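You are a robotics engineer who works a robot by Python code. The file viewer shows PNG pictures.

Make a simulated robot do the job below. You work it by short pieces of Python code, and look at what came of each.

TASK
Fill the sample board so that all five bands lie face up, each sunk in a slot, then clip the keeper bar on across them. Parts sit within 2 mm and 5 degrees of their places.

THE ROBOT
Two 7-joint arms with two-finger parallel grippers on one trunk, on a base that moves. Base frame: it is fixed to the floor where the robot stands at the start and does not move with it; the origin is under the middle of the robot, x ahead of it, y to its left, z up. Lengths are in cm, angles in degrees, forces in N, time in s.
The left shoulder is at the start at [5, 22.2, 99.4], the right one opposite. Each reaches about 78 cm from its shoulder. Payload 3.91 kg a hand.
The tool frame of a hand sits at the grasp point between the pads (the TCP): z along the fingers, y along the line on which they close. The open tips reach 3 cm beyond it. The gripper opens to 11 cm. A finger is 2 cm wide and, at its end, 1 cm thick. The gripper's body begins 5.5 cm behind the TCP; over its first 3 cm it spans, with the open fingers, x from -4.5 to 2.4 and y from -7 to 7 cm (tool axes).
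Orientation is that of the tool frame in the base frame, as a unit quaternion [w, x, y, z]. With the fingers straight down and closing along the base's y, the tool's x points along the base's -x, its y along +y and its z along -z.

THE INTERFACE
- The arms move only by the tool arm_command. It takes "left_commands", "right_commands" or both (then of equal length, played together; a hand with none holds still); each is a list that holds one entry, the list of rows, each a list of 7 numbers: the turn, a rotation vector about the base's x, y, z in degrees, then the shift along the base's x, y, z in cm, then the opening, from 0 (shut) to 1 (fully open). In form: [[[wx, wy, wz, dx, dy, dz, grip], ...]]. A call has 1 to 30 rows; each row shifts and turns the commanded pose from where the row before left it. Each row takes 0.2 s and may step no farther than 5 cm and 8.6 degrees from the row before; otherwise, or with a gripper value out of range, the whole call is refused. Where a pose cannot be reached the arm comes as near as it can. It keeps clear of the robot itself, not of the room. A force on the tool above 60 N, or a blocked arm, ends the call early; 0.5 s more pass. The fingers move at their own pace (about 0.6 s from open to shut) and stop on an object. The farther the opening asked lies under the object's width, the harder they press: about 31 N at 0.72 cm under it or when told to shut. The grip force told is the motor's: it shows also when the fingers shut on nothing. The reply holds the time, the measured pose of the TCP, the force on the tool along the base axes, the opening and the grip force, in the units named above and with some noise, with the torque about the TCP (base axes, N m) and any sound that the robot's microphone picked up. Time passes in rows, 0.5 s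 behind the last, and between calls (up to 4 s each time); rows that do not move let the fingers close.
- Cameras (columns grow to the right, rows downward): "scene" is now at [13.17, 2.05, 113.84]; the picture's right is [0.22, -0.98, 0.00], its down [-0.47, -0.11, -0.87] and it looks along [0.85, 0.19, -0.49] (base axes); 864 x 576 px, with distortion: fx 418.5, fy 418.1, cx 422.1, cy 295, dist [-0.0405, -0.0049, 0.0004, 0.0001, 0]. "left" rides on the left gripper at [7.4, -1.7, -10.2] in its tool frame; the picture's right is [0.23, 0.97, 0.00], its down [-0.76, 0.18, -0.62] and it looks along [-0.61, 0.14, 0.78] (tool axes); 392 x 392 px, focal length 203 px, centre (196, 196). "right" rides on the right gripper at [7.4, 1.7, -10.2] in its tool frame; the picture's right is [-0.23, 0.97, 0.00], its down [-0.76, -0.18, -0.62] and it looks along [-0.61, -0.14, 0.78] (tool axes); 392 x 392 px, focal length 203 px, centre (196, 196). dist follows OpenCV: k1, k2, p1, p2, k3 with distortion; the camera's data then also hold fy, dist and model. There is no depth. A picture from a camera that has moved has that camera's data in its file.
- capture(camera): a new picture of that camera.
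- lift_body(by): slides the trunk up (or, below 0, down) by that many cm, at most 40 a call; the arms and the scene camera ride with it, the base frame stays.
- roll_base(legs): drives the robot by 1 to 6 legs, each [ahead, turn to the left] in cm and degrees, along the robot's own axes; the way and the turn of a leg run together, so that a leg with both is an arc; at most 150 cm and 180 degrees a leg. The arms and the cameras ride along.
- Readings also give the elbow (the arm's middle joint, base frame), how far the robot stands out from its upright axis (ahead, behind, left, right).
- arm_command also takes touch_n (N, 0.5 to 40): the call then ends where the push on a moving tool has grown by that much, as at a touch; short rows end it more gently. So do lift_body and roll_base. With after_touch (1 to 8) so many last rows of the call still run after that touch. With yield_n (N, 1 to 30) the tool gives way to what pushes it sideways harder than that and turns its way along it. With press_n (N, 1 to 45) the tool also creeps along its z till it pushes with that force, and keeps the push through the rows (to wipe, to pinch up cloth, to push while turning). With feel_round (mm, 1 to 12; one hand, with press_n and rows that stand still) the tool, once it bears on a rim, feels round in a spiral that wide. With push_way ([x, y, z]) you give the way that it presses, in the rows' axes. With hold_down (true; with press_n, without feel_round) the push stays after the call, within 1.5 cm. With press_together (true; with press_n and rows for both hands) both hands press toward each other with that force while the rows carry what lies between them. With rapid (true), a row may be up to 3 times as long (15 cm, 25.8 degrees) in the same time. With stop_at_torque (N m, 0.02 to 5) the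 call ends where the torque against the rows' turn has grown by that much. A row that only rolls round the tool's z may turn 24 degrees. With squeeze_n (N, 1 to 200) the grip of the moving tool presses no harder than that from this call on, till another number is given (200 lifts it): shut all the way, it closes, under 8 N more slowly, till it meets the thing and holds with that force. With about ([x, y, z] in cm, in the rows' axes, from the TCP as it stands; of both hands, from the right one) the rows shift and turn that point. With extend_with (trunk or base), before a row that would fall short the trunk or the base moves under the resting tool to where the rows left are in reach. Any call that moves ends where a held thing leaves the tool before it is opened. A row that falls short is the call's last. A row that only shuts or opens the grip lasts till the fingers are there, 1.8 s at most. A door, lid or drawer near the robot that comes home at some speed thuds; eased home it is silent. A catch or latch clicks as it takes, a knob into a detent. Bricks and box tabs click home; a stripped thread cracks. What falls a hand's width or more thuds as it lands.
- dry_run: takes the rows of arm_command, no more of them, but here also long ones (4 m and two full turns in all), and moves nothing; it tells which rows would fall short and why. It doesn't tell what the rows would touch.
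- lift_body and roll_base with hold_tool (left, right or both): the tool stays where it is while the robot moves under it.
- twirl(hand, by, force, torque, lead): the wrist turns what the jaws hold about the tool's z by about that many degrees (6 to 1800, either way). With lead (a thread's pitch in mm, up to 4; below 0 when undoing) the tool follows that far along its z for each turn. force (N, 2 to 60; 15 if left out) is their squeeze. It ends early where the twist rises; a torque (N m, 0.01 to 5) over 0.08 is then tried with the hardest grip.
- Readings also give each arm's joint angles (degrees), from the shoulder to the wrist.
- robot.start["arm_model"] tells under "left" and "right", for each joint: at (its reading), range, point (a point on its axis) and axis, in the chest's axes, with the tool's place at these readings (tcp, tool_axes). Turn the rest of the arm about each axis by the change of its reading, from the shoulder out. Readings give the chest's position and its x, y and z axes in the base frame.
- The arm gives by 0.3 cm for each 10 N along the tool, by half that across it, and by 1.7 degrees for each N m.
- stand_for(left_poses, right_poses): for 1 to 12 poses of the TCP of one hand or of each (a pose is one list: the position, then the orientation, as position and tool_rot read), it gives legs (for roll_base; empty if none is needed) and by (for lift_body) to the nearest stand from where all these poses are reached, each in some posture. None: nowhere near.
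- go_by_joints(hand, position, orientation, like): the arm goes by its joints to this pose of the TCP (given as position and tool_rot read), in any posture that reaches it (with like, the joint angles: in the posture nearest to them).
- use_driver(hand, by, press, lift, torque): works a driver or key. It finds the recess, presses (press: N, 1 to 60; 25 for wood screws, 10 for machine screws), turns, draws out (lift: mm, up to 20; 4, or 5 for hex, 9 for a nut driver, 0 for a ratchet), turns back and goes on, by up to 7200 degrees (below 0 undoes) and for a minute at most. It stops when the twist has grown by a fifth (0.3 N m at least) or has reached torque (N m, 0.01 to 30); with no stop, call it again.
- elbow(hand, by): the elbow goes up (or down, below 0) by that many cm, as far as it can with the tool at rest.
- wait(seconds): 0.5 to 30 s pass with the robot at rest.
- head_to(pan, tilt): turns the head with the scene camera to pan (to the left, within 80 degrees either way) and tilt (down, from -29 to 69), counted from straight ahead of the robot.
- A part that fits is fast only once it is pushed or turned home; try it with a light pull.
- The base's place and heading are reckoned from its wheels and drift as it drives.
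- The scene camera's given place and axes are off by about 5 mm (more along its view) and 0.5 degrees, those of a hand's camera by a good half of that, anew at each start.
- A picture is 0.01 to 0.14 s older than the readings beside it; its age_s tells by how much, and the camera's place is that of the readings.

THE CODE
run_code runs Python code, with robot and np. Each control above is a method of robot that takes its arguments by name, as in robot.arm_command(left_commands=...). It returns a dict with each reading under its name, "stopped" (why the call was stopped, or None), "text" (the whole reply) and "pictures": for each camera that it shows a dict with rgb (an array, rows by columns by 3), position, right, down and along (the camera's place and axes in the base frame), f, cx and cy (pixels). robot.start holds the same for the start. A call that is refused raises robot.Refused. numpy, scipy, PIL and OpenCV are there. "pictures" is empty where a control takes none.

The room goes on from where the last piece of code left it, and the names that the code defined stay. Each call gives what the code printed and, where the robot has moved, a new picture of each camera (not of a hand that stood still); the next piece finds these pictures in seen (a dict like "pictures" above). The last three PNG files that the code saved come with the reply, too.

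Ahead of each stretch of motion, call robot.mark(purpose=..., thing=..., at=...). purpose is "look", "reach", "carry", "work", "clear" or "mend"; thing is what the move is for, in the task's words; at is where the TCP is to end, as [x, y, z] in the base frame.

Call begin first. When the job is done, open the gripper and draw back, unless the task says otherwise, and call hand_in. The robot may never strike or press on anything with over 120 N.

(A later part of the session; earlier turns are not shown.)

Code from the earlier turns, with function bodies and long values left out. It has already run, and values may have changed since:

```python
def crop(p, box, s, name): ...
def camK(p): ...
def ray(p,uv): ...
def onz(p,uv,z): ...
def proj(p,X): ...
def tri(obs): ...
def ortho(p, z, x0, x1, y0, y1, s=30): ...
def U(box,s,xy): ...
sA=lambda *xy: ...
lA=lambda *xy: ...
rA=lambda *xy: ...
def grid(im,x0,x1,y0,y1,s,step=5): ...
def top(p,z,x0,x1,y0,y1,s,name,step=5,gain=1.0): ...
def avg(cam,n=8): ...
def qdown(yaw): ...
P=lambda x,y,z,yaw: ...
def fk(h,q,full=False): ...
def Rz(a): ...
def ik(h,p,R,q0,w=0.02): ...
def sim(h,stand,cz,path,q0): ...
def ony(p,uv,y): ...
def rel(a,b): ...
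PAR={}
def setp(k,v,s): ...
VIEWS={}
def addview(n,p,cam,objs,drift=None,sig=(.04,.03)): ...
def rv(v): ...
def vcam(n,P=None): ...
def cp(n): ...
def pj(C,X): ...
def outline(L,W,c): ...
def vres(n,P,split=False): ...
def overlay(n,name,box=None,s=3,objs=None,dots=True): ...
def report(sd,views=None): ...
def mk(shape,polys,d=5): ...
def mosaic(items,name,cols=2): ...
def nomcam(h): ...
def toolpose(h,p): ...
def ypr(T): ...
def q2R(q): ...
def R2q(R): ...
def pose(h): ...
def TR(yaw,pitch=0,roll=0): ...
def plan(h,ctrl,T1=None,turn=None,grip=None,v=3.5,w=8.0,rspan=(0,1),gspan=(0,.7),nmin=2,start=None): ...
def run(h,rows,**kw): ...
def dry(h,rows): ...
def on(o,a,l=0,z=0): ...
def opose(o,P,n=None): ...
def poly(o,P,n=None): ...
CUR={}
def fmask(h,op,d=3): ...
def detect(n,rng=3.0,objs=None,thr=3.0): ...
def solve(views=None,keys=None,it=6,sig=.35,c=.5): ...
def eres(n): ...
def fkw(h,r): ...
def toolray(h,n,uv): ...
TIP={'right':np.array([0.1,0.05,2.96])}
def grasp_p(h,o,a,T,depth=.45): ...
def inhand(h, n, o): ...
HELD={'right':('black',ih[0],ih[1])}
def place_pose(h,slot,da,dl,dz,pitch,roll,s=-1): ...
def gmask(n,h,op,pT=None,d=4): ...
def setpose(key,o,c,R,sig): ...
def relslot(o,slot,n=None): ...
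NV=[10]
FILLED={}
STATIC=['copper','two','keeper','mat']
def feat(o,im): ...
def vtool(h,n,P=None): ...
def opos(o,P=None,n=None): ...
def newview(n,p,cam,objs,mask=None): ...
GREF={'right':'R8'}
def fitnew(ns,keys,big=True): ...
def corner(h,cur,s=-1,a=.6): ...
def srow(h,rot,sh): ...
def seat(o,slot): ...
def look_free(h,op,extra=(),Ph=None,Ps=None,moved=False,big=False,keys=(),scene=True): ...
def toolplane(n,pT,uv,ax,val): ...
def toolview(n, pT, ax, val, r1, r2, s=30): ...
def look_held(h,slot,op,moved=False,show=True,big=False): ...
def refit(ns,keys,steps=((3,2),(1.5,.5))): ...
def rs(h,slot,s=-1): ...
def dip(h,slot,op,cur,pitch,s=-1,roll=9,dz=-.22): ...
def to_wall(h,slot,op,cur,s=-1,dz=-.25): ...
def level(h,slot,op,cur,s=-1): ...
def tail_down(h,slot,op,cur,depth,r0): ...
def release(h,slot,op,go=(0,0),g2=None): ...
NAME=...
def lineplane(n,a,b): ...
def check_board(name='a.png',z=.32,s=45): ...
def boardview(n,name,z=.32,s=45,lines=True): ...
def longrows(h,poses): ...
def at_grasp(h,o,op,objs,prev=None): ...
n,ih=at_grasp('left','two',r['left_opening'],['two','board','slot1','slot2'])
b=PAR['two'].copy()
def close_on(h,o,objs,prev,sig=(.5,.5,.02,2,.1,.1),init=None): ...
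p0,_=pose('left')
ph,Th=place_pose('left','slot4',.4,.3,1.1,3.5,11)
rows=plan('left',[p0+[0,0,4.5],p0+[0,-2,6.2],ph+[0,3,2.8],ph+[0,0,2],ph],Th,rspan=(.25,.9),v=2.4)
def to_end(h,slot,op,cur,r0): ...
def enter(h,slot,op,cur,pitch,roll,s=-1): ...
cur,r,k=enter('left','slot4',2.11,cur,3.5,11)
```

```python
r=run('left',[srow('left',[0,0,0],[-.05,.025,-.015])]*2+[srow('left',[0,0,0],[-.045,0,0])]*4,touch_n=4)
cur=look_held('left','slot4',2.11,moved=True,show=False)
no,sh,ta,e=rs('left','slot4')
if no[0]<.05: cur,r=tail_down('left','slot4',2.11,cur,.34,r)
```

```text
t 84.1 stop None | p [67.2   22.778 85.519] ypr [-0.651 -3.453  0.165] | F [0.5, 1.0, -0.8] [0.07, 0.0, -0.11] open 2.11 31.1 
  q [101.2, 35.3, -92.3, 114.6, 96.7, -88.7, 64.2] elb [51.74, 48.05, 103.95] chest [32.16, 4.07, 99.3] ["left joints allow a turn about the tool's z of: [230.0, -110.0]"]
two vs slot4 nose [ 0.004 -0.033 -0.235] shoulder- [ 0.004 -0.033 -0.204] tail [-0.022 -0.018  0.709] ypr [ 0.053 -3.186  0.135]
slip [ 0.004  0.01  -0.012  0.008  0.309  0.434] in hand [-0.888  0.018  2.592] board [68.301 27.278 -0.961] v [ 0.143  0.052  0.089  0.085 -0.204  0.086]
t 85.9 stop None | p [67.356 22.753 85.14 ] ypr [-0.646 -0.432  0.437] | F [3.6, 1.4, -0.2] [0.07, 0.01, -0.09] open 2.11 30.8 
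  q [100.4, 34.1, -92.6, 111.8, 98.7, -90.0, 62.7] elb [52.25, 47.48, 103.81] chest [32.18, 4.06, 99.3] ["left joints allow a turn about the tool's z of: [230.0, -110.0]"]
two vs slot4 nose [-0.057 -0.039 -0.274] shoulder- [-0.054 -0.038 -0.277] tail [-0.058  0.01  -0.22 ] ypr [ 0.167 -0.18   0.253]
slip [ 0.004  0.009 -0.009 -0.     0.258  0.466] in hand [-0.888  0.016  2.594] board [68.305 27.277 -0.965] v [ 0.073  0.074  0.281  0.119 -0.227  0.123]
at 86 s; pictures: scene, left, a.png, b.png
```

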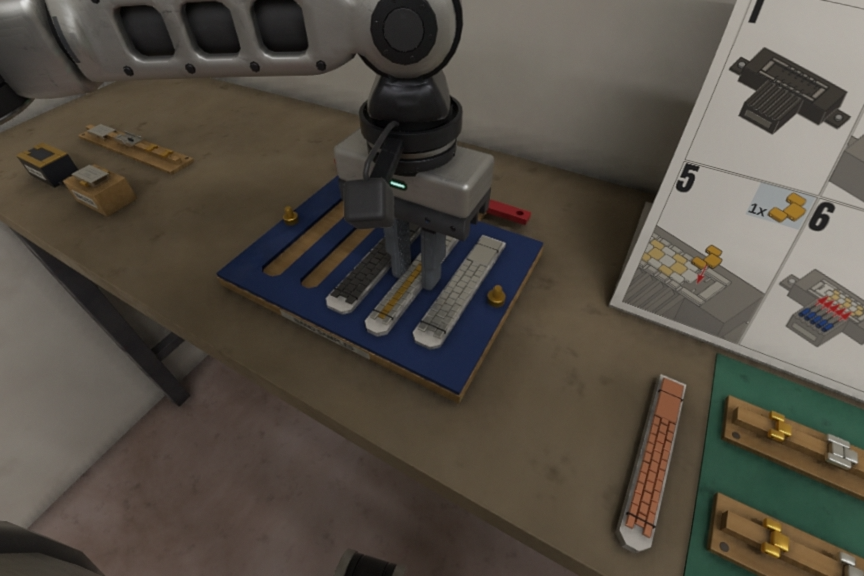

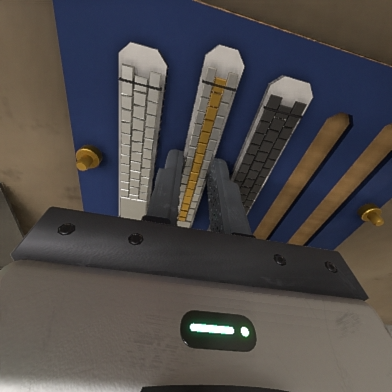

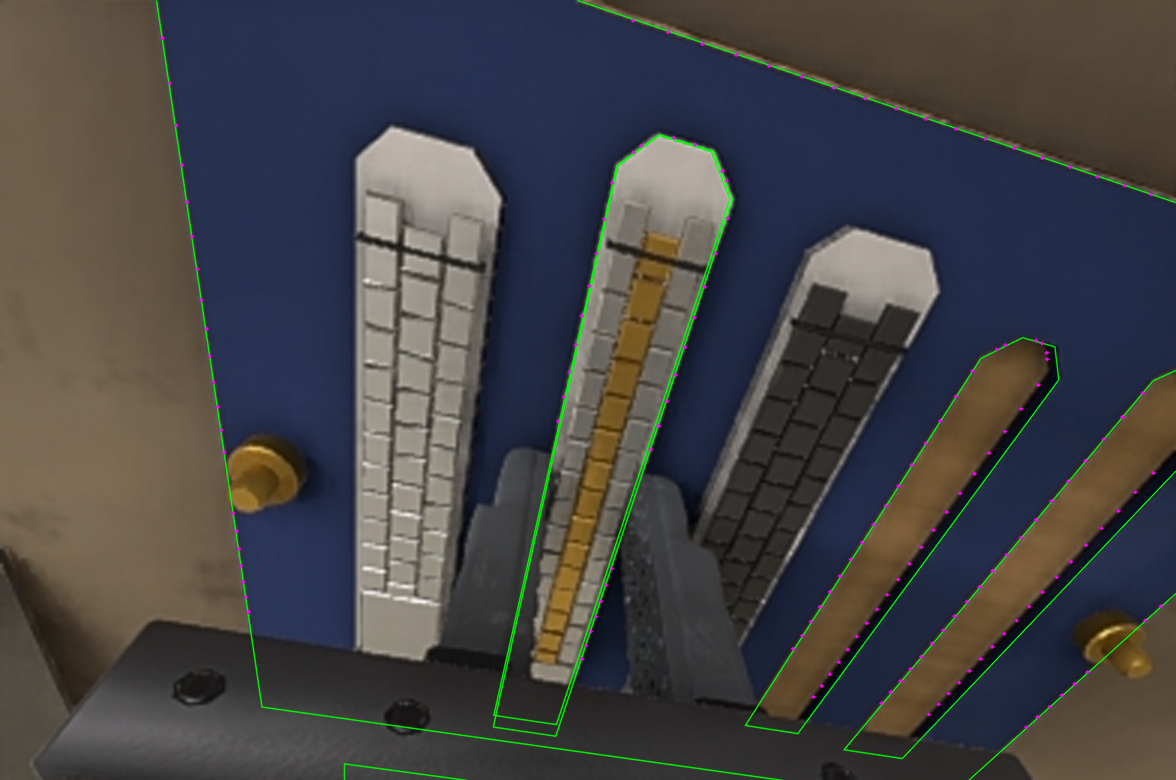

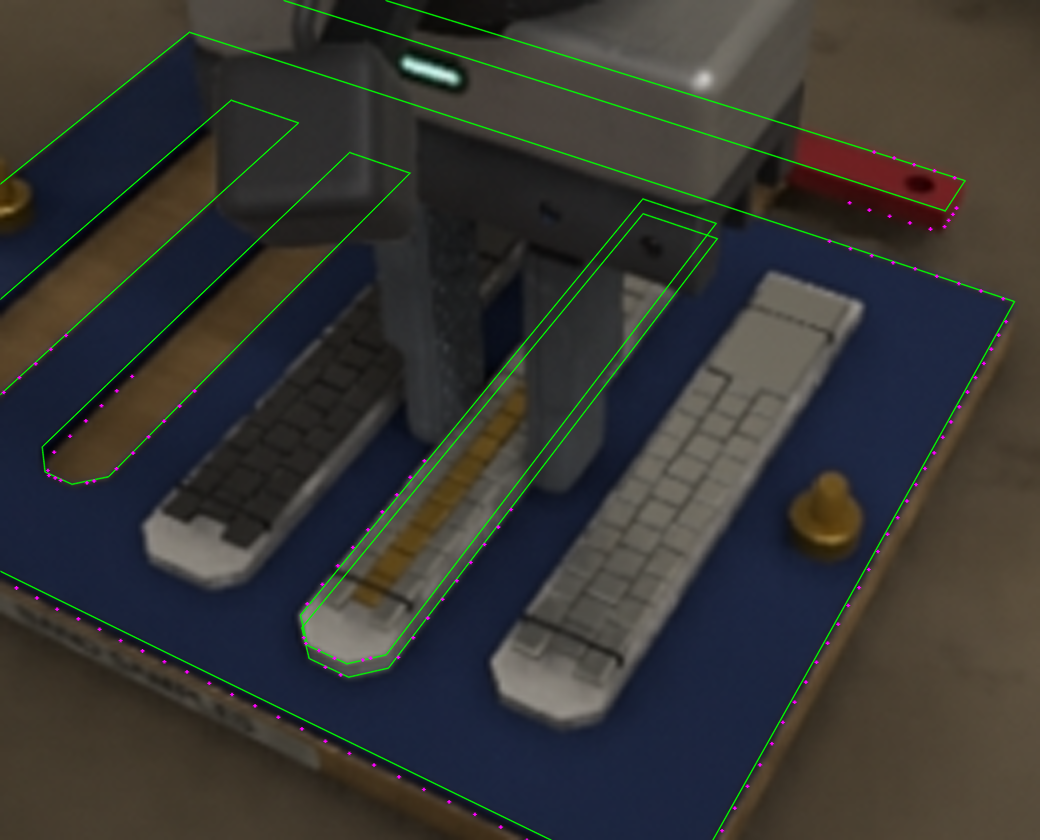

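```python
def let_go(h,slot,op):
    o=HELD[h][0];p0,T0=pose(h);g=(op+.65)/11
    robot.mark(purpose='clear',thing=NAME[o],at=(p0+[0,0,2]).tolist())
    r=run(h,[[0,0,0,.01,0,-.06,0.],[0,0,0,.01,0,-.04,0.],[0,0,0,0,0,0,g],[0,0,0,0,0,0,g]]);seat(o,slot);return r
r=let_go('left','slot4',2.11)
assert r['left_opening']>2.5
Tg=TR(PAR['copper'][3]);g=grasp_p('left','copper',0,Tg,.33);p0,_=pose('left')
rows=plan('left',[p0+[0,0,4],p0+[-1,-3,5.5],g+[1,3,7],g+[0,0,6],g+[0,0,4]],Tg,grip=.30,gspan=(.2,.7),rspan=(.15,.9),v=3.0)
d=robot.dry_run(left_commands=[rows])['text'];print(d);assert d.startswith('every row')
robot.mark(purpose='reach',thing='copper band',at=g.tolist())
r=run('left',rows)
n,ih=at_grasp('left','copper',r['left_opening'],['copper','mat','board'])
nb=check_board('b.png')
```

```text
t 86.9 stop None | p [67.284 22.682 84.986] ypr [-0.42  -0.23   0.206] | F [-0.6, -0.6, 0.3] [0.02, 0.02, -0.02] open 2.73 0.0 
  q [100.1, 34.1, -92.7, 111.8, 98.6, -89.8, 62.8] elb [52.47, 47.6, 103.8] chest [32.15, 4.05, 99.3] ["left joints allow a turn about the tool's z of: [230.0, -110.0]"]
every row is in reach
t 89.7 stop None | p [60.76  -0.184 87.364] ypr [-2.157  0.108 -0.083] | F [0.1, 0.7, -0.2] [0.03, -0.03, 0.01] open 3.29 0.0 
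  q [106.3, -6.0, -89.1, 101.2, 105.9, -85.9, 90.4] elb [60.08, 28.86, 107.66] chest [32.28, 3.98, 99.43] ["left joints allow a turn about the tool's z of: [260.0, -100.0]"]
H41 in hand [-0.215 -0.246  6.32 ] yaw -0.23 tilt [-0.074 -0.257] v [-0.008  0.156  0.088  0.051 -0.226  0.149]
H41 {'copper': [0.0, -0.01, -0.42, -0.2, -0.01, -0.2], 'mat': [0.21, 0.08, nan, 0.19, nan, nan], 'board': [-0.18, nan, nan, -0.09, nan, -0.01]}
at 90 s; pictures: scene, left, a.png, b.png
```

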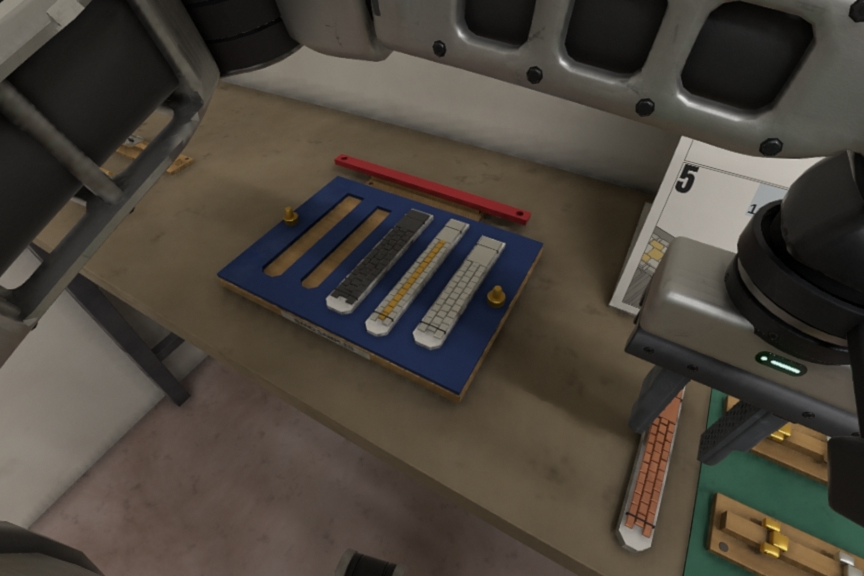

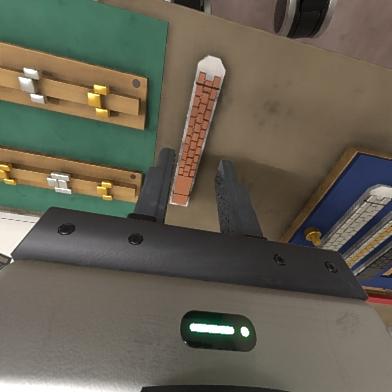

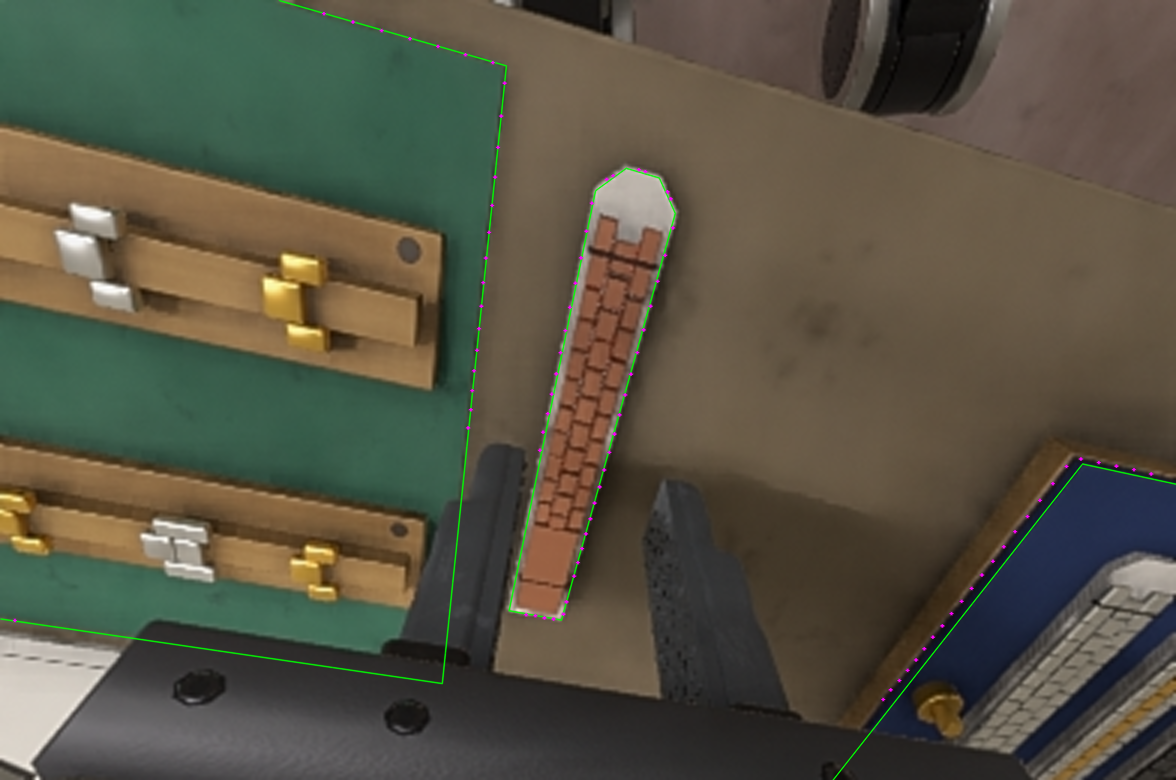

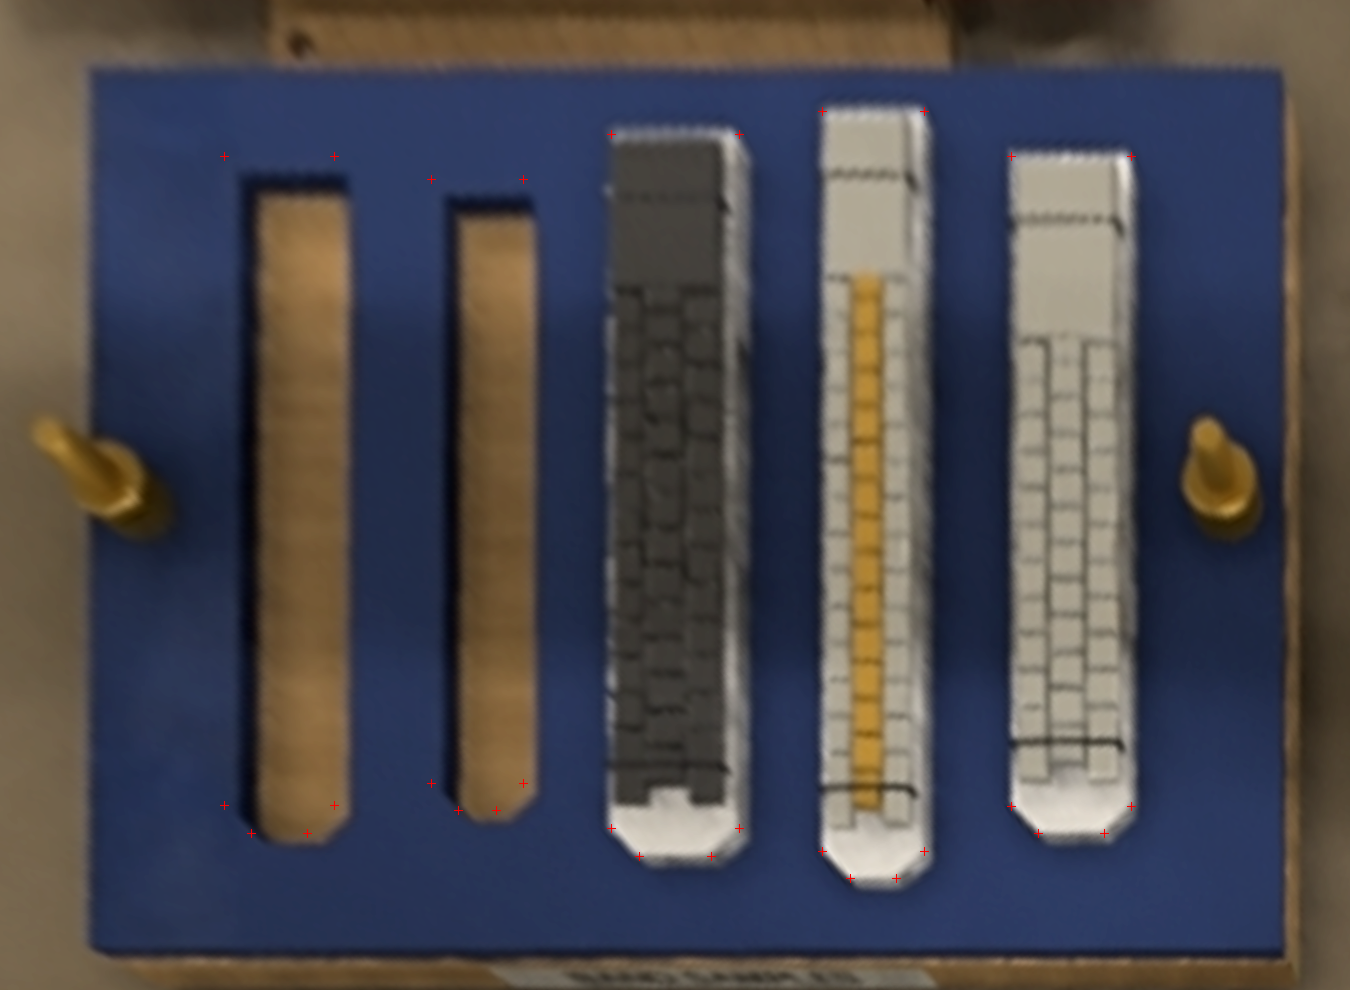

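```python
g=grasp_p('left','copper',0,Tg,.33)
r=run('left',plan('left',[g+[0,0,2],g],Tg,grip=.265,v=1.3,gspan=(0,1),start=vtool('left',n)))
n,ih=at_grasp('left','copper',r['left_opening'],['copper','mat','board'])
if 2.38<ih[0][2]<2.68 and abs(ih[0][1])<.3: r=close_on('left','copper',['copper','mat','board'],n)
```

```text
t 91.2 stop None | p [61.1   -0.615 83.445] ypr [-2.681 -0.266  0.032] | F [-0.7, -0.1, 1.3] [-0.02, -0.03, 0.01] open 3.04 0.0 
  q [102.9, -7.5, -93.4, 101.2, 101.3, -82.7, 90.7] elb [60.5, 28.3, 105.9] chest [32.28, 3.98, 99.43] ["left joints allow a turn about the tool's z of: [260.0, -100.0]"]
H43 in hand [0.135 0.158 2.483] yaw 0.05 tilt [0.259 0.125] v [ 0.014 -0.204  0.105 -0.048 -0.205  0.064]
H43 {'copper': [nan, -0.16, -0.39, -0.18, 0.17, -0.18], 'mat': [nan, 0.01, nan, 0.72, nan, nan], 'board': [nan, nan, nan, nan, nan, -0.01]}
t 91.9 stop None | p [61.048 -0.67  83.463] ypr [-2.689 -0.251  0.007] | F [0.0, -0.3, 0.3] [0.0, -0.01, 0.0] open 1.91 30.9 
  q [102.9, -7.6, -93.3, 101.2, 101.4, -82.7, 90.8] elb [60.45, 28.34, 105.71] chest [32.28, 3.98, 99.43] ["left joints allow a turn about the tool's z of: [260.0, -100.0]"]
H44 in hand [ 0.107 -0.041  2.494] yaw -0.52
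H44 {'copper': [nan, -0.03, -0.03, 0.01, 0.09, -0.17], 'mat': [nan, -0.0, nan, 0.0, nan, nan], 'board': [nan, nan, nan, nan, nan, -0.01]}
at 92 s; pictures: scene, left, a.png
```

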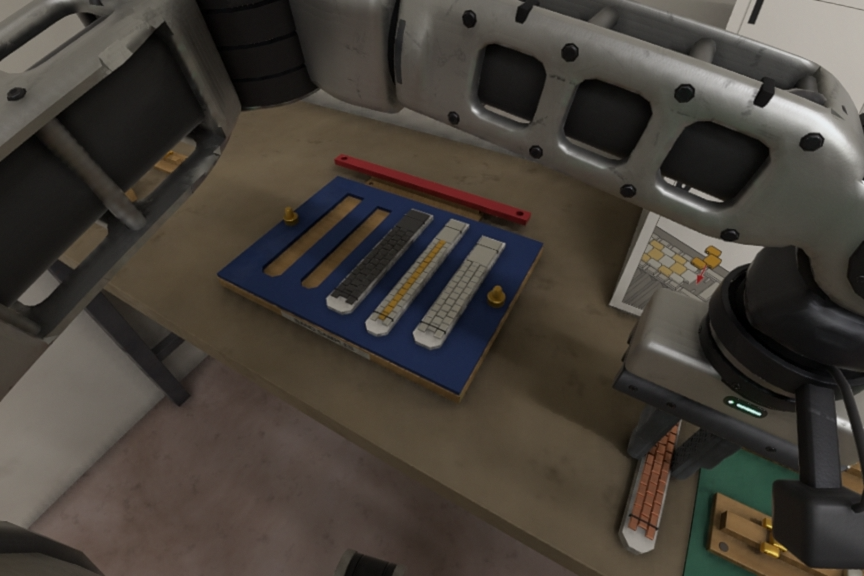

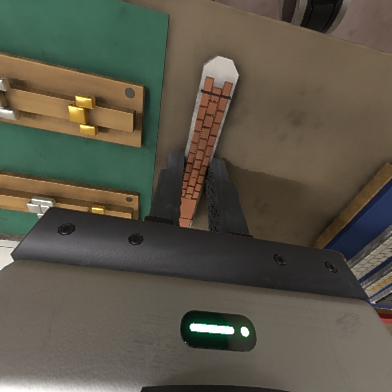

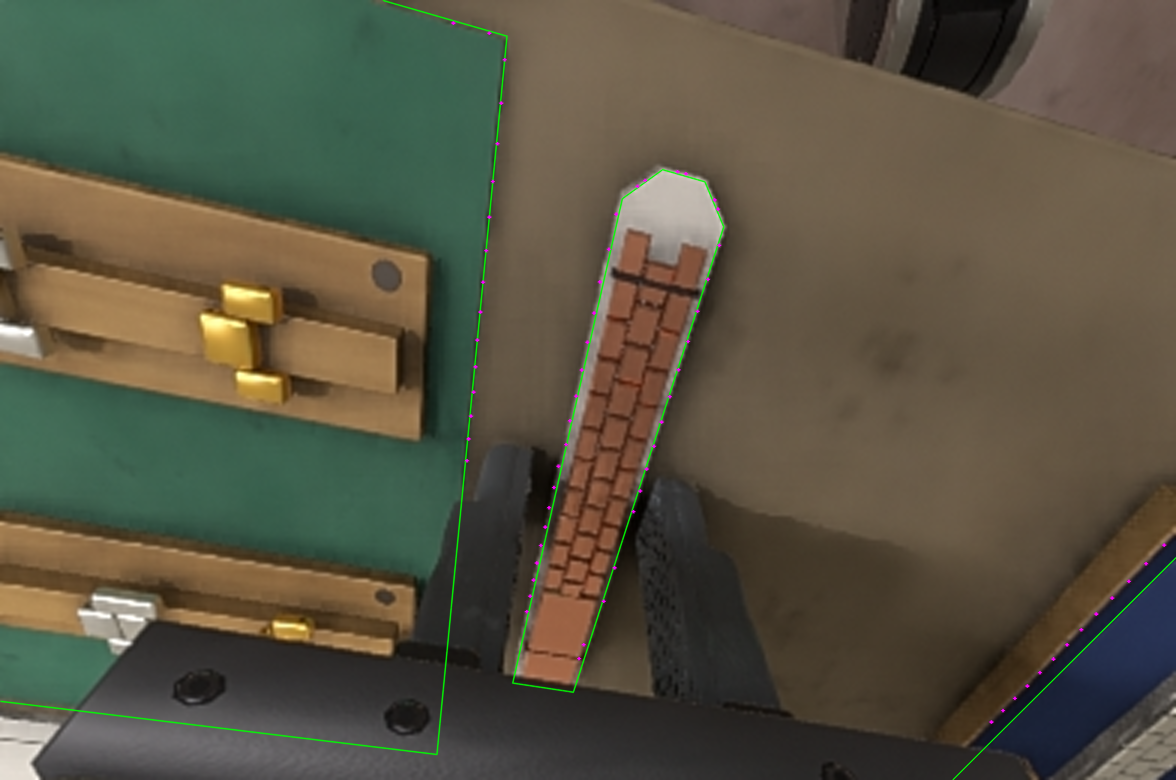

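```python
ph,Th=place_pose('left','slot2',.4,.3,1.1,4,12);p0,_=pose('left')
rows=plan('left',[p0+[0,0,4.5],p0+[.5,3,6.8],ph+[-1,-4,3],ph+[0,0,2.2],ph],Th,rspan=(.2,.9),v=2.8)
d=robot.dry_run(left_commands=[rows])['text'];print(d);assert d.startswith('every row')
robot.mark(purpose='carry',thing='copper band',at=place_pose('left','slot2',0,0,-.3,0,0)[0].tolist())
r=run('left',rows)
cur=look_held('left','slot2',1.91,moved=True)
```

```text
every row is in reach
t 95.6 stop None | p [68.612 31.139 87.02 ] ypr [-0.478 -4.373 12.382] | F [-0.1, 0.4, -0.2] [0.01, -0.03, 0.0] open 1.91 30.5 
  q [106.4, 40.8, -97.4, 111.6, 92.2, -96.5, 55.1] elb [49.02, 49.65, 105.87] chest [32.23, 3.87, 99.27] ["left joints allow a turn about the tool's z of: [220.0, -110.0]"]
copper vs slot2 nose [0.388 0.156 1.424] shoulder- [0.409 0.183 1.26 ] tail [0.35  0.268 2.449] ypr [ 0.458 -4.195 12.176]
slip [ 0.016  0.045 -0.01   0.011  0.064 -0.449] in hand [0.123 0.003 2.484] board [68.306 27.27  -0.968] v [ 0.124  0.083  0.07   0.022 -0.094  0.083]
at 96 s; pictures: scene, left, a.png, b.png
```

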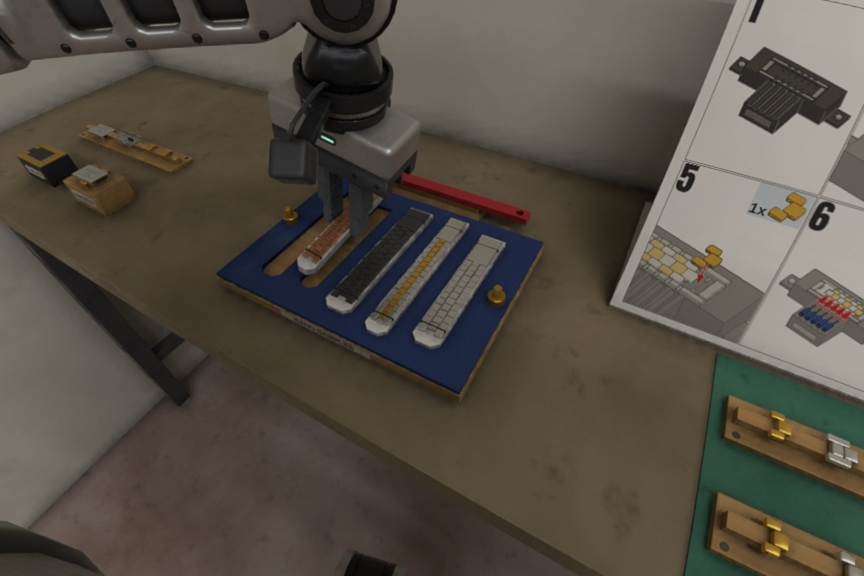

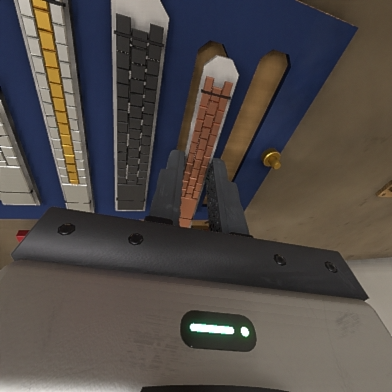

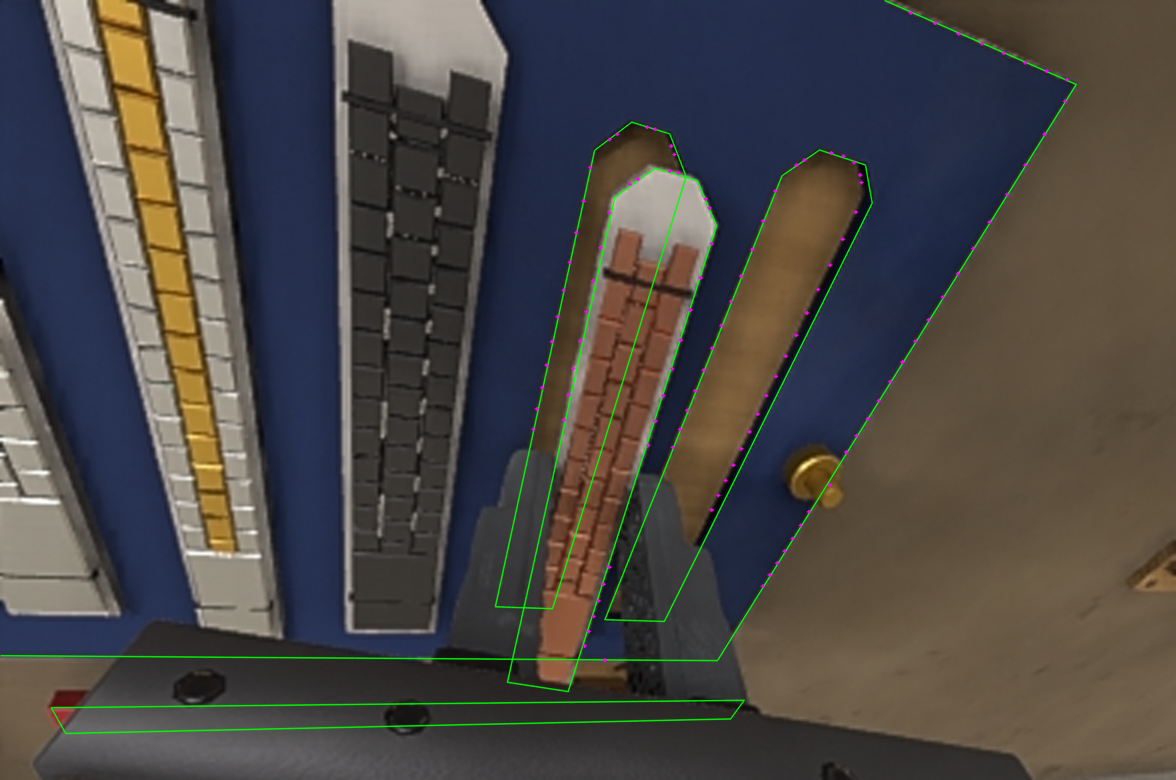

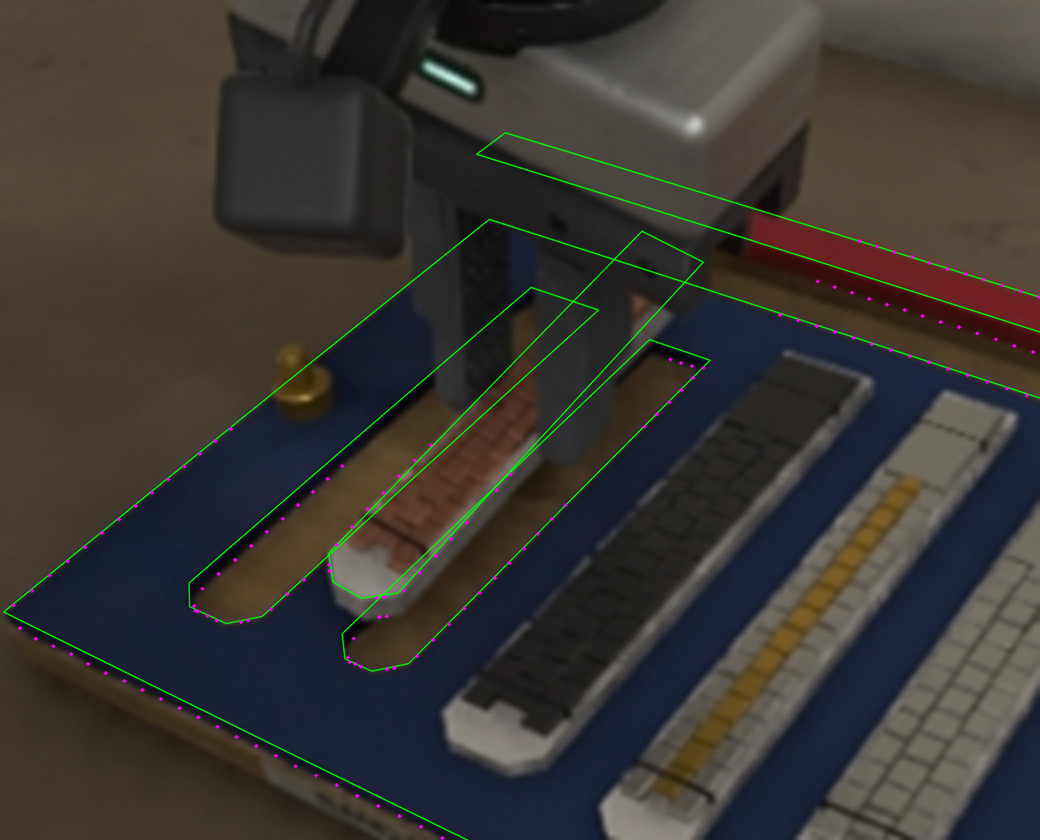

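```python
def to_end(h,slot,op,cur,r0):
    no,sh,ta,e=rs(h,slot);fy=(opos('board')[1].T@r0[h+'_wrist_force'])[1]
    rows=[srow(h,[0,0,0],[-.05,fy*.007,0])]*2+[srow(h,[0,0,0],[-.05,0,0])]*max(1,int(round((no[0]+.03)/.05)))
    r=run(h,rows,touch_n=4);return look_held(h,slot,op,moved=True,show=False),r
cur,r,k=enter('left','slot2',1.91,cur,4,12);print(k)
no,sh,ta,e=rs('left','slot2')
if k==3 and no[0]<.05 and no[2]<-.12: cur,r=tail_down('left','slot2',1.91,cur,.3,r)
```

```text
t 97.4 stop stopped in row 6 (left hand): the force on the tool changed by as much as was asked; the commanded pose now lies on the row's line, as far along as the tool got | p [68.668 31.261 85.529] ypr [-0.919 -4.098 12.347] | F [0.3, -0.2, -0.1] [0.02, 0.03, 0.01] open 1.92 31.0 
  q [104.7, 41.0, -98.1, 112.1, 90.3, -95.2, 55.2] elb [49.17, 49.86, 105.12] chest [32.24, 3.87, 99.26] ["left joints allow a turn about the tool's z of: [220.0, -110.0]", "stopped in row 6 (left hand): the force on the tool changed by as much as was asked; the commanded pose now lies on the row's line, as far along as the tool got"]
copper vs slot2 nose [ 0.388  0.258 -0.053] shoulder- [ 0.4    0.28  -0.218] tail [0.354 0.248 0.912] ypr [-0.041 -3.95  12.103]
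slip [ 0.009  0.05  -0.011  0.012  0.097 -0.328] in hand [0.115 0.008 2.483] board [68.306 27.27  -0.968] v [ 0.188  0.084  0.162 -0.044 -0.161  0.035]
0
at 97 s; pictures: scene, left
```

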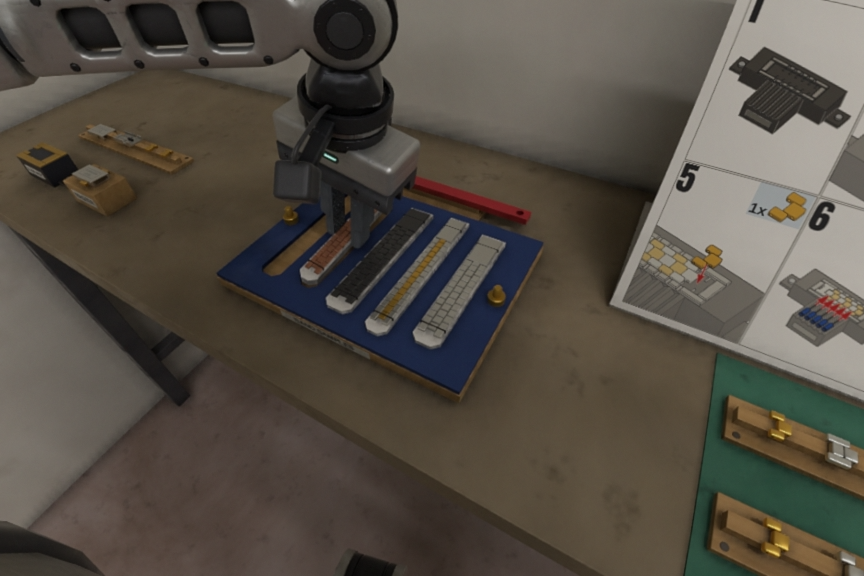

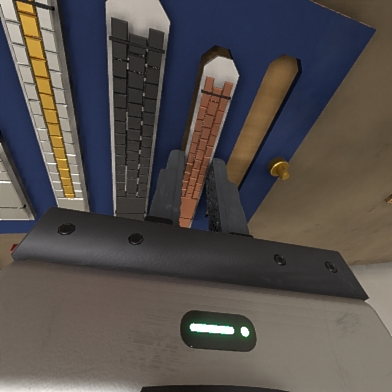

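```python
def enter2(h,slot,op,cur,s=-1):
    cur,r=to_wall(h,slot,op,cur,s,-.2);no,sh,ta,e=rs(h,slot,s)
    if sh[2]>-.12 or abs(sh[1])>.1: return cur,r,1
    cur,r=level(h,slot,op,cur,s);no,sh,ta,e=rs(h,slot,s)
    if r['stopped'] or no[2]>-.1 or abs(no[1])>.08 or r[h+'_wrist_force'][2]>2: return cur,r,2
    cur,r=to_end(h,slot,op,cur,r);return cur,r,3
cur,r,k=enter2('left','slot2',1.91,cur);print(k)
no,sh,ta,e=rs('left','slot2')
if k==3 and no[0]<.05 and no[2]<-.12: cur,r=tail_down('left','slot2',1.91,cur,.3,r)
```

```text
t 100.4 stop stopped in row 11 (left hand): the force on the tool changed by as much as was asked; the commanded pose now lies on the row's line, as far along as the tool got | p [68.658 30.94  85.443] ypr [-0.96  -4.082 12.432] | F [0.0, -0.1, -0.8] [0.01, 0.05, -0.03] open 1.92 31.4 
  q [104.5, 40.5, -98.1, 112.0, 90.3, -95.1, 55.5] elb [49.49, 49.82, 104.97] chest [32.24, 3.87, 99.27] ["left joints allow a turn about the tool's z of: [220.0, -110.0]", "stopped in row 11 (left hand): the force on the tool changed by as much as was asked; the commanded pose now lies on the row's line, as far along as the tool got"]
copper vs slot2 nose [ 0.465 -0.008 -0.127] shoulder- [ 0.475  0.013 -0.293] tail [ 0.431 -0.044  0.849] ypr [-0.146 -3.994 12.173]
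slip [ 0.008  0.048 -0.01   0.011  0.088 -0.306] in hand [0.115 0.006 2.484] board [68.306 27.27  -0.968] v [ 0.246  0.129  0.161 -0.011 -0.105  0.086]
t 102.1 stop None | p [68.51  31.572 85.29 ] ypr [-0.282 -4.164 -0.157] | F [1.2, 4.9, -0.3] [0.16, -0.01, -0.26] open 1.91 31.4 
  q [101.2, 48.0, -93.9, 111.4, 95.5, -88.6, 48.6] elb [46.92, 52.09, 103.32] chest [32.24, 3.9, 99.26] ["left joints allow a turn about the tool's z of: [220.0, -120.0]"]
copper vs slot2 nose [ 0.282 -0.073 -0.323] shoulder- [ 0.283 -0.072 -0.282] tail [ 0.254 -0.041  0.564] ypr [ 0.133 -3.629 -0.197]
slip [ 0.018  0.044 -0.013 -0.004  0.407  0.024] in hand [0.124 0.003 2.481] board [68.31  27.259 -0.957] v [ 0.127 -0.01  -0.003  0.013 -0.083  0.105]
t 103.9 stop None | p [68.289 31.699 85.306] ypr [-0.168 -4.36  -0.207] | F [3.1, 2.5, 0.3] [0.08, -0.07, -0.19] open 1.91 30.8 
  q [101.2, 48.7, -93.8, 112.3, 95.5, -88.5, 49.0] elb [46.39, 52.13, 103.2] chest [32.26, 3.88, 99.27] ["left joints allow a turn about the tool's z of: [220.0, -120.0]"]
copper vs slot2 nose [-0.019 -0.073 -0.335] shoulder- [-0.015 -0.07  -0.289] tail [-0.049  0.006  0.585] ypr [ 0.323 -3.767 -0.391]
slip [ 0.019  0.044 -0.011 -0.003  0.373  0.006] in hand [0.125 0.003 2.483] board [68.309 27.261 -0.953] v [ 0.005  0.038  0.118 -0.039 -0.139  0.043]
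3
t 105.6 stop None | p [68.49  31.428 84.876] ypr [-0.417 -0.214 -0.045] | F [1.6, 2.4, 0.4] [0.11, -0.13, -0.11] open 1.91 31.2 
  q [100.6, 46.4, -94.2, 108.8, 97.8, -90.7, 47.5] elb [47.41, 51.44, 103.18] chest [32.25, 3.88, 99.27] ["left joints allow a turn about the tool's z of: [220.0, -120.0]"]
copper vs slot2 nose [-0.007 -0.098 -0.22 ] shoulder- [-0.004 -0.096 -0.211] tail [-0.007 -0.047 -0.196] ypr [ 0.209 -0.096 -0.474]
slip [ 0.01   0.053 -0.023  0.025  0.23  -0.064] in hand [0.116 0.012 2.471] board [68.274 27.235 -0.801] v [ 0.285  0.103  0.447  0.173 -0.123  0.003]
at 106 s; pictures: scene, left, a.png, b.png
```

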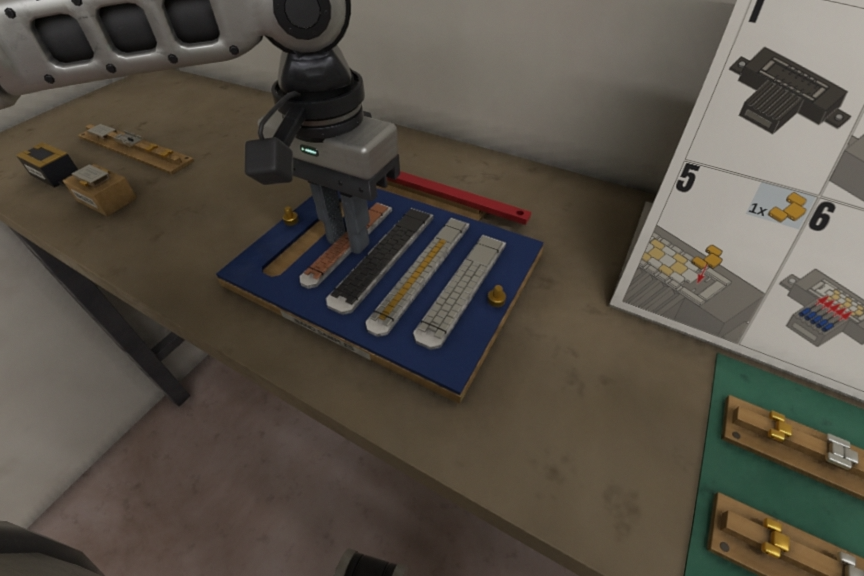

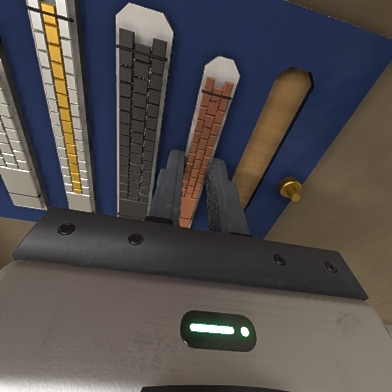

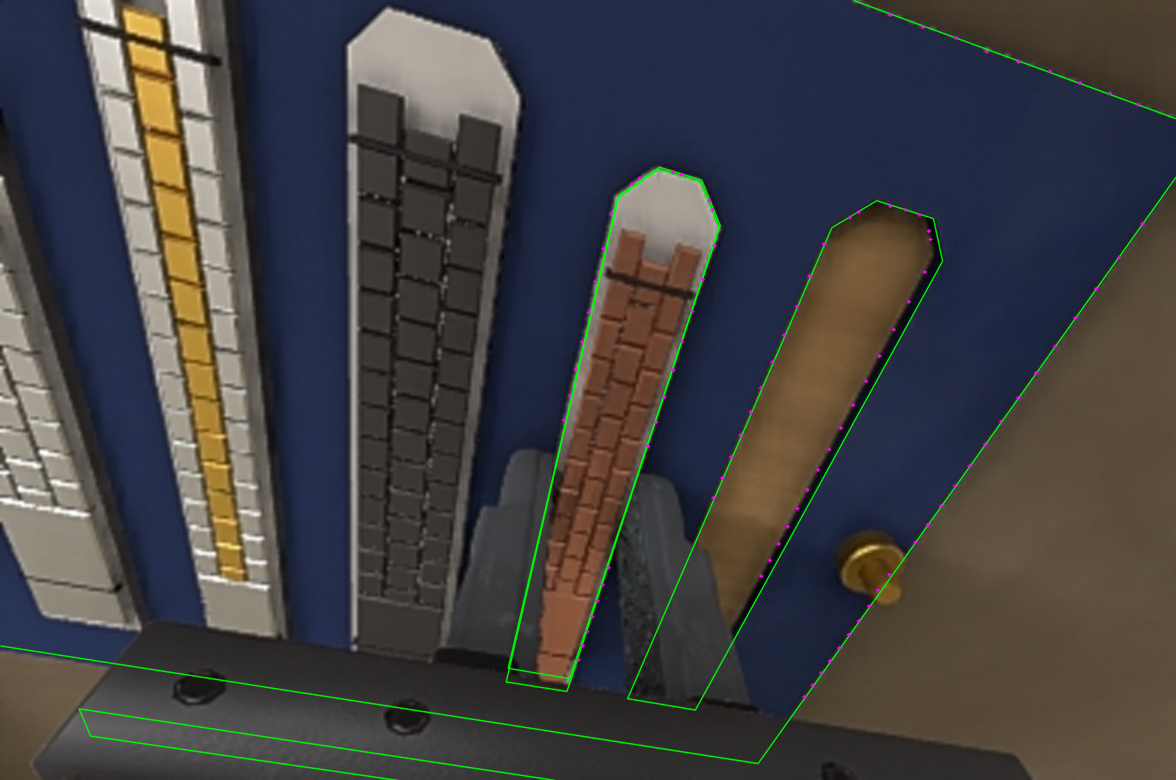

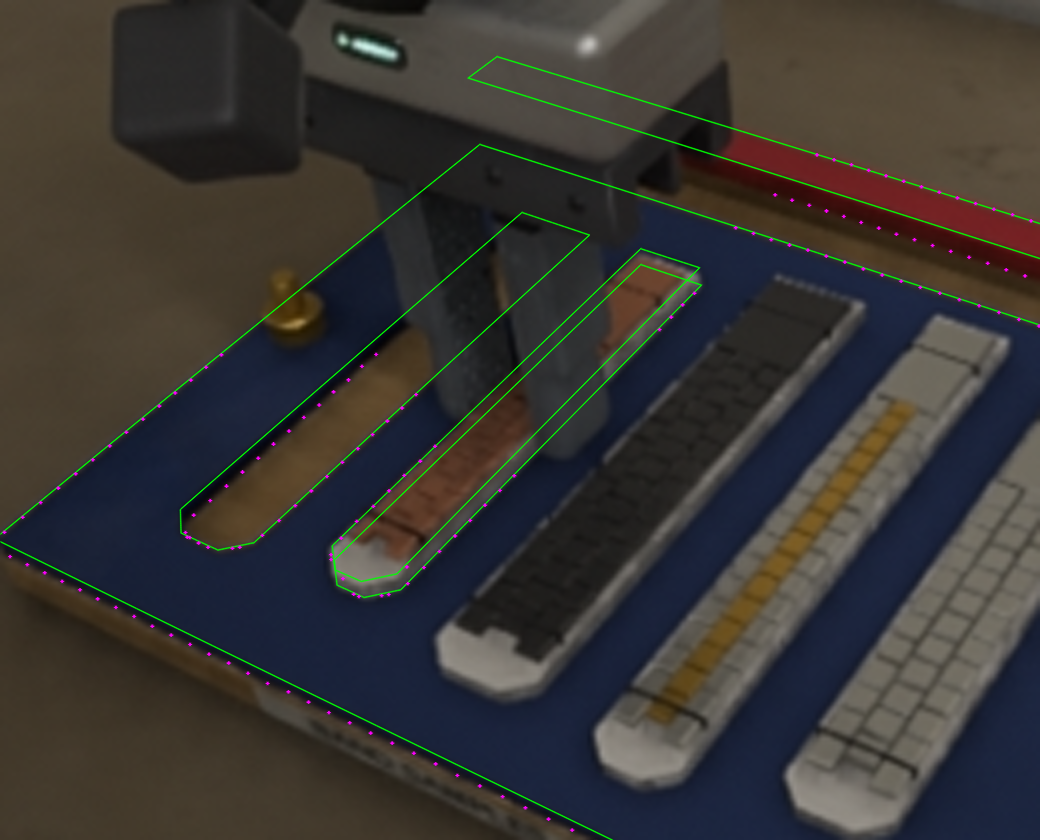

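```python
r=let_go('left','slot2',1.91)
assert r['left_opening']>2.3
p0,_=pose('left')
robot.mark(purpose='clear',thing='copper band',at=[61,49,94])
r=run('left',plan('left',[p0+[0,0,4.5],p0+[-1,3,7.5],[61,49,94]],TR(5),grip=.5,gspan=(.3,.9),rspan=(.25,1),v=3.2))
nb=check_board('b.png');print(PAR[CUR['board']])
ng,ih=at_grasp('right','gold',4.23,['gold'])
```

```text
t 106.5 stop None | p [68.387 31.532 84.832] ypr [-0.433 -0.417 -0.062] | F [0.1, -0.4, 3.9] [0.07, 0.04, -0.01] open 2.59 0.1 
  q [100.5, 46.6, -94.2, 108.9, 97.7, -90.7, 47.4] elb [47.35, 51.62, 103.31] chest [32.22, 3.85, 99.27] ["left joints allow a turn about the tool's z of: [220.0, -120.0]"]
t 109.0 stop None | p [60.861 49.158 93.924] ypr [ 5.35   0.098 -0.127] | F [-0.6, 0.5, -0.8] [-0.03, -0.02, 0.0] open 5.42 0.1 
  q [109.8, 72.2, -87.3, 103.4, 101.5, -109.4, 24.3] elb [34.66, 56.39, 102.93] chest [32.24, 3.86, 99.23] ["left joints allow a turn about the tool's z of: [190.0, -150.0]"]
[68.267 27.236  0.    -0.789  0.    -0.   ]
H52 in hand [ 2.698 -0.988  7.561] yaw -0.17 tilt [-0.198  5.875] v [ 0.079  0.024 -0.05  -0.004  0.057  0.097]
H52 {'gold': [nan, -0.03, 0.09, -0.03, -0.0, -0.09]}
at 109 s; pictures: scene, left, b.png, a.png
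```

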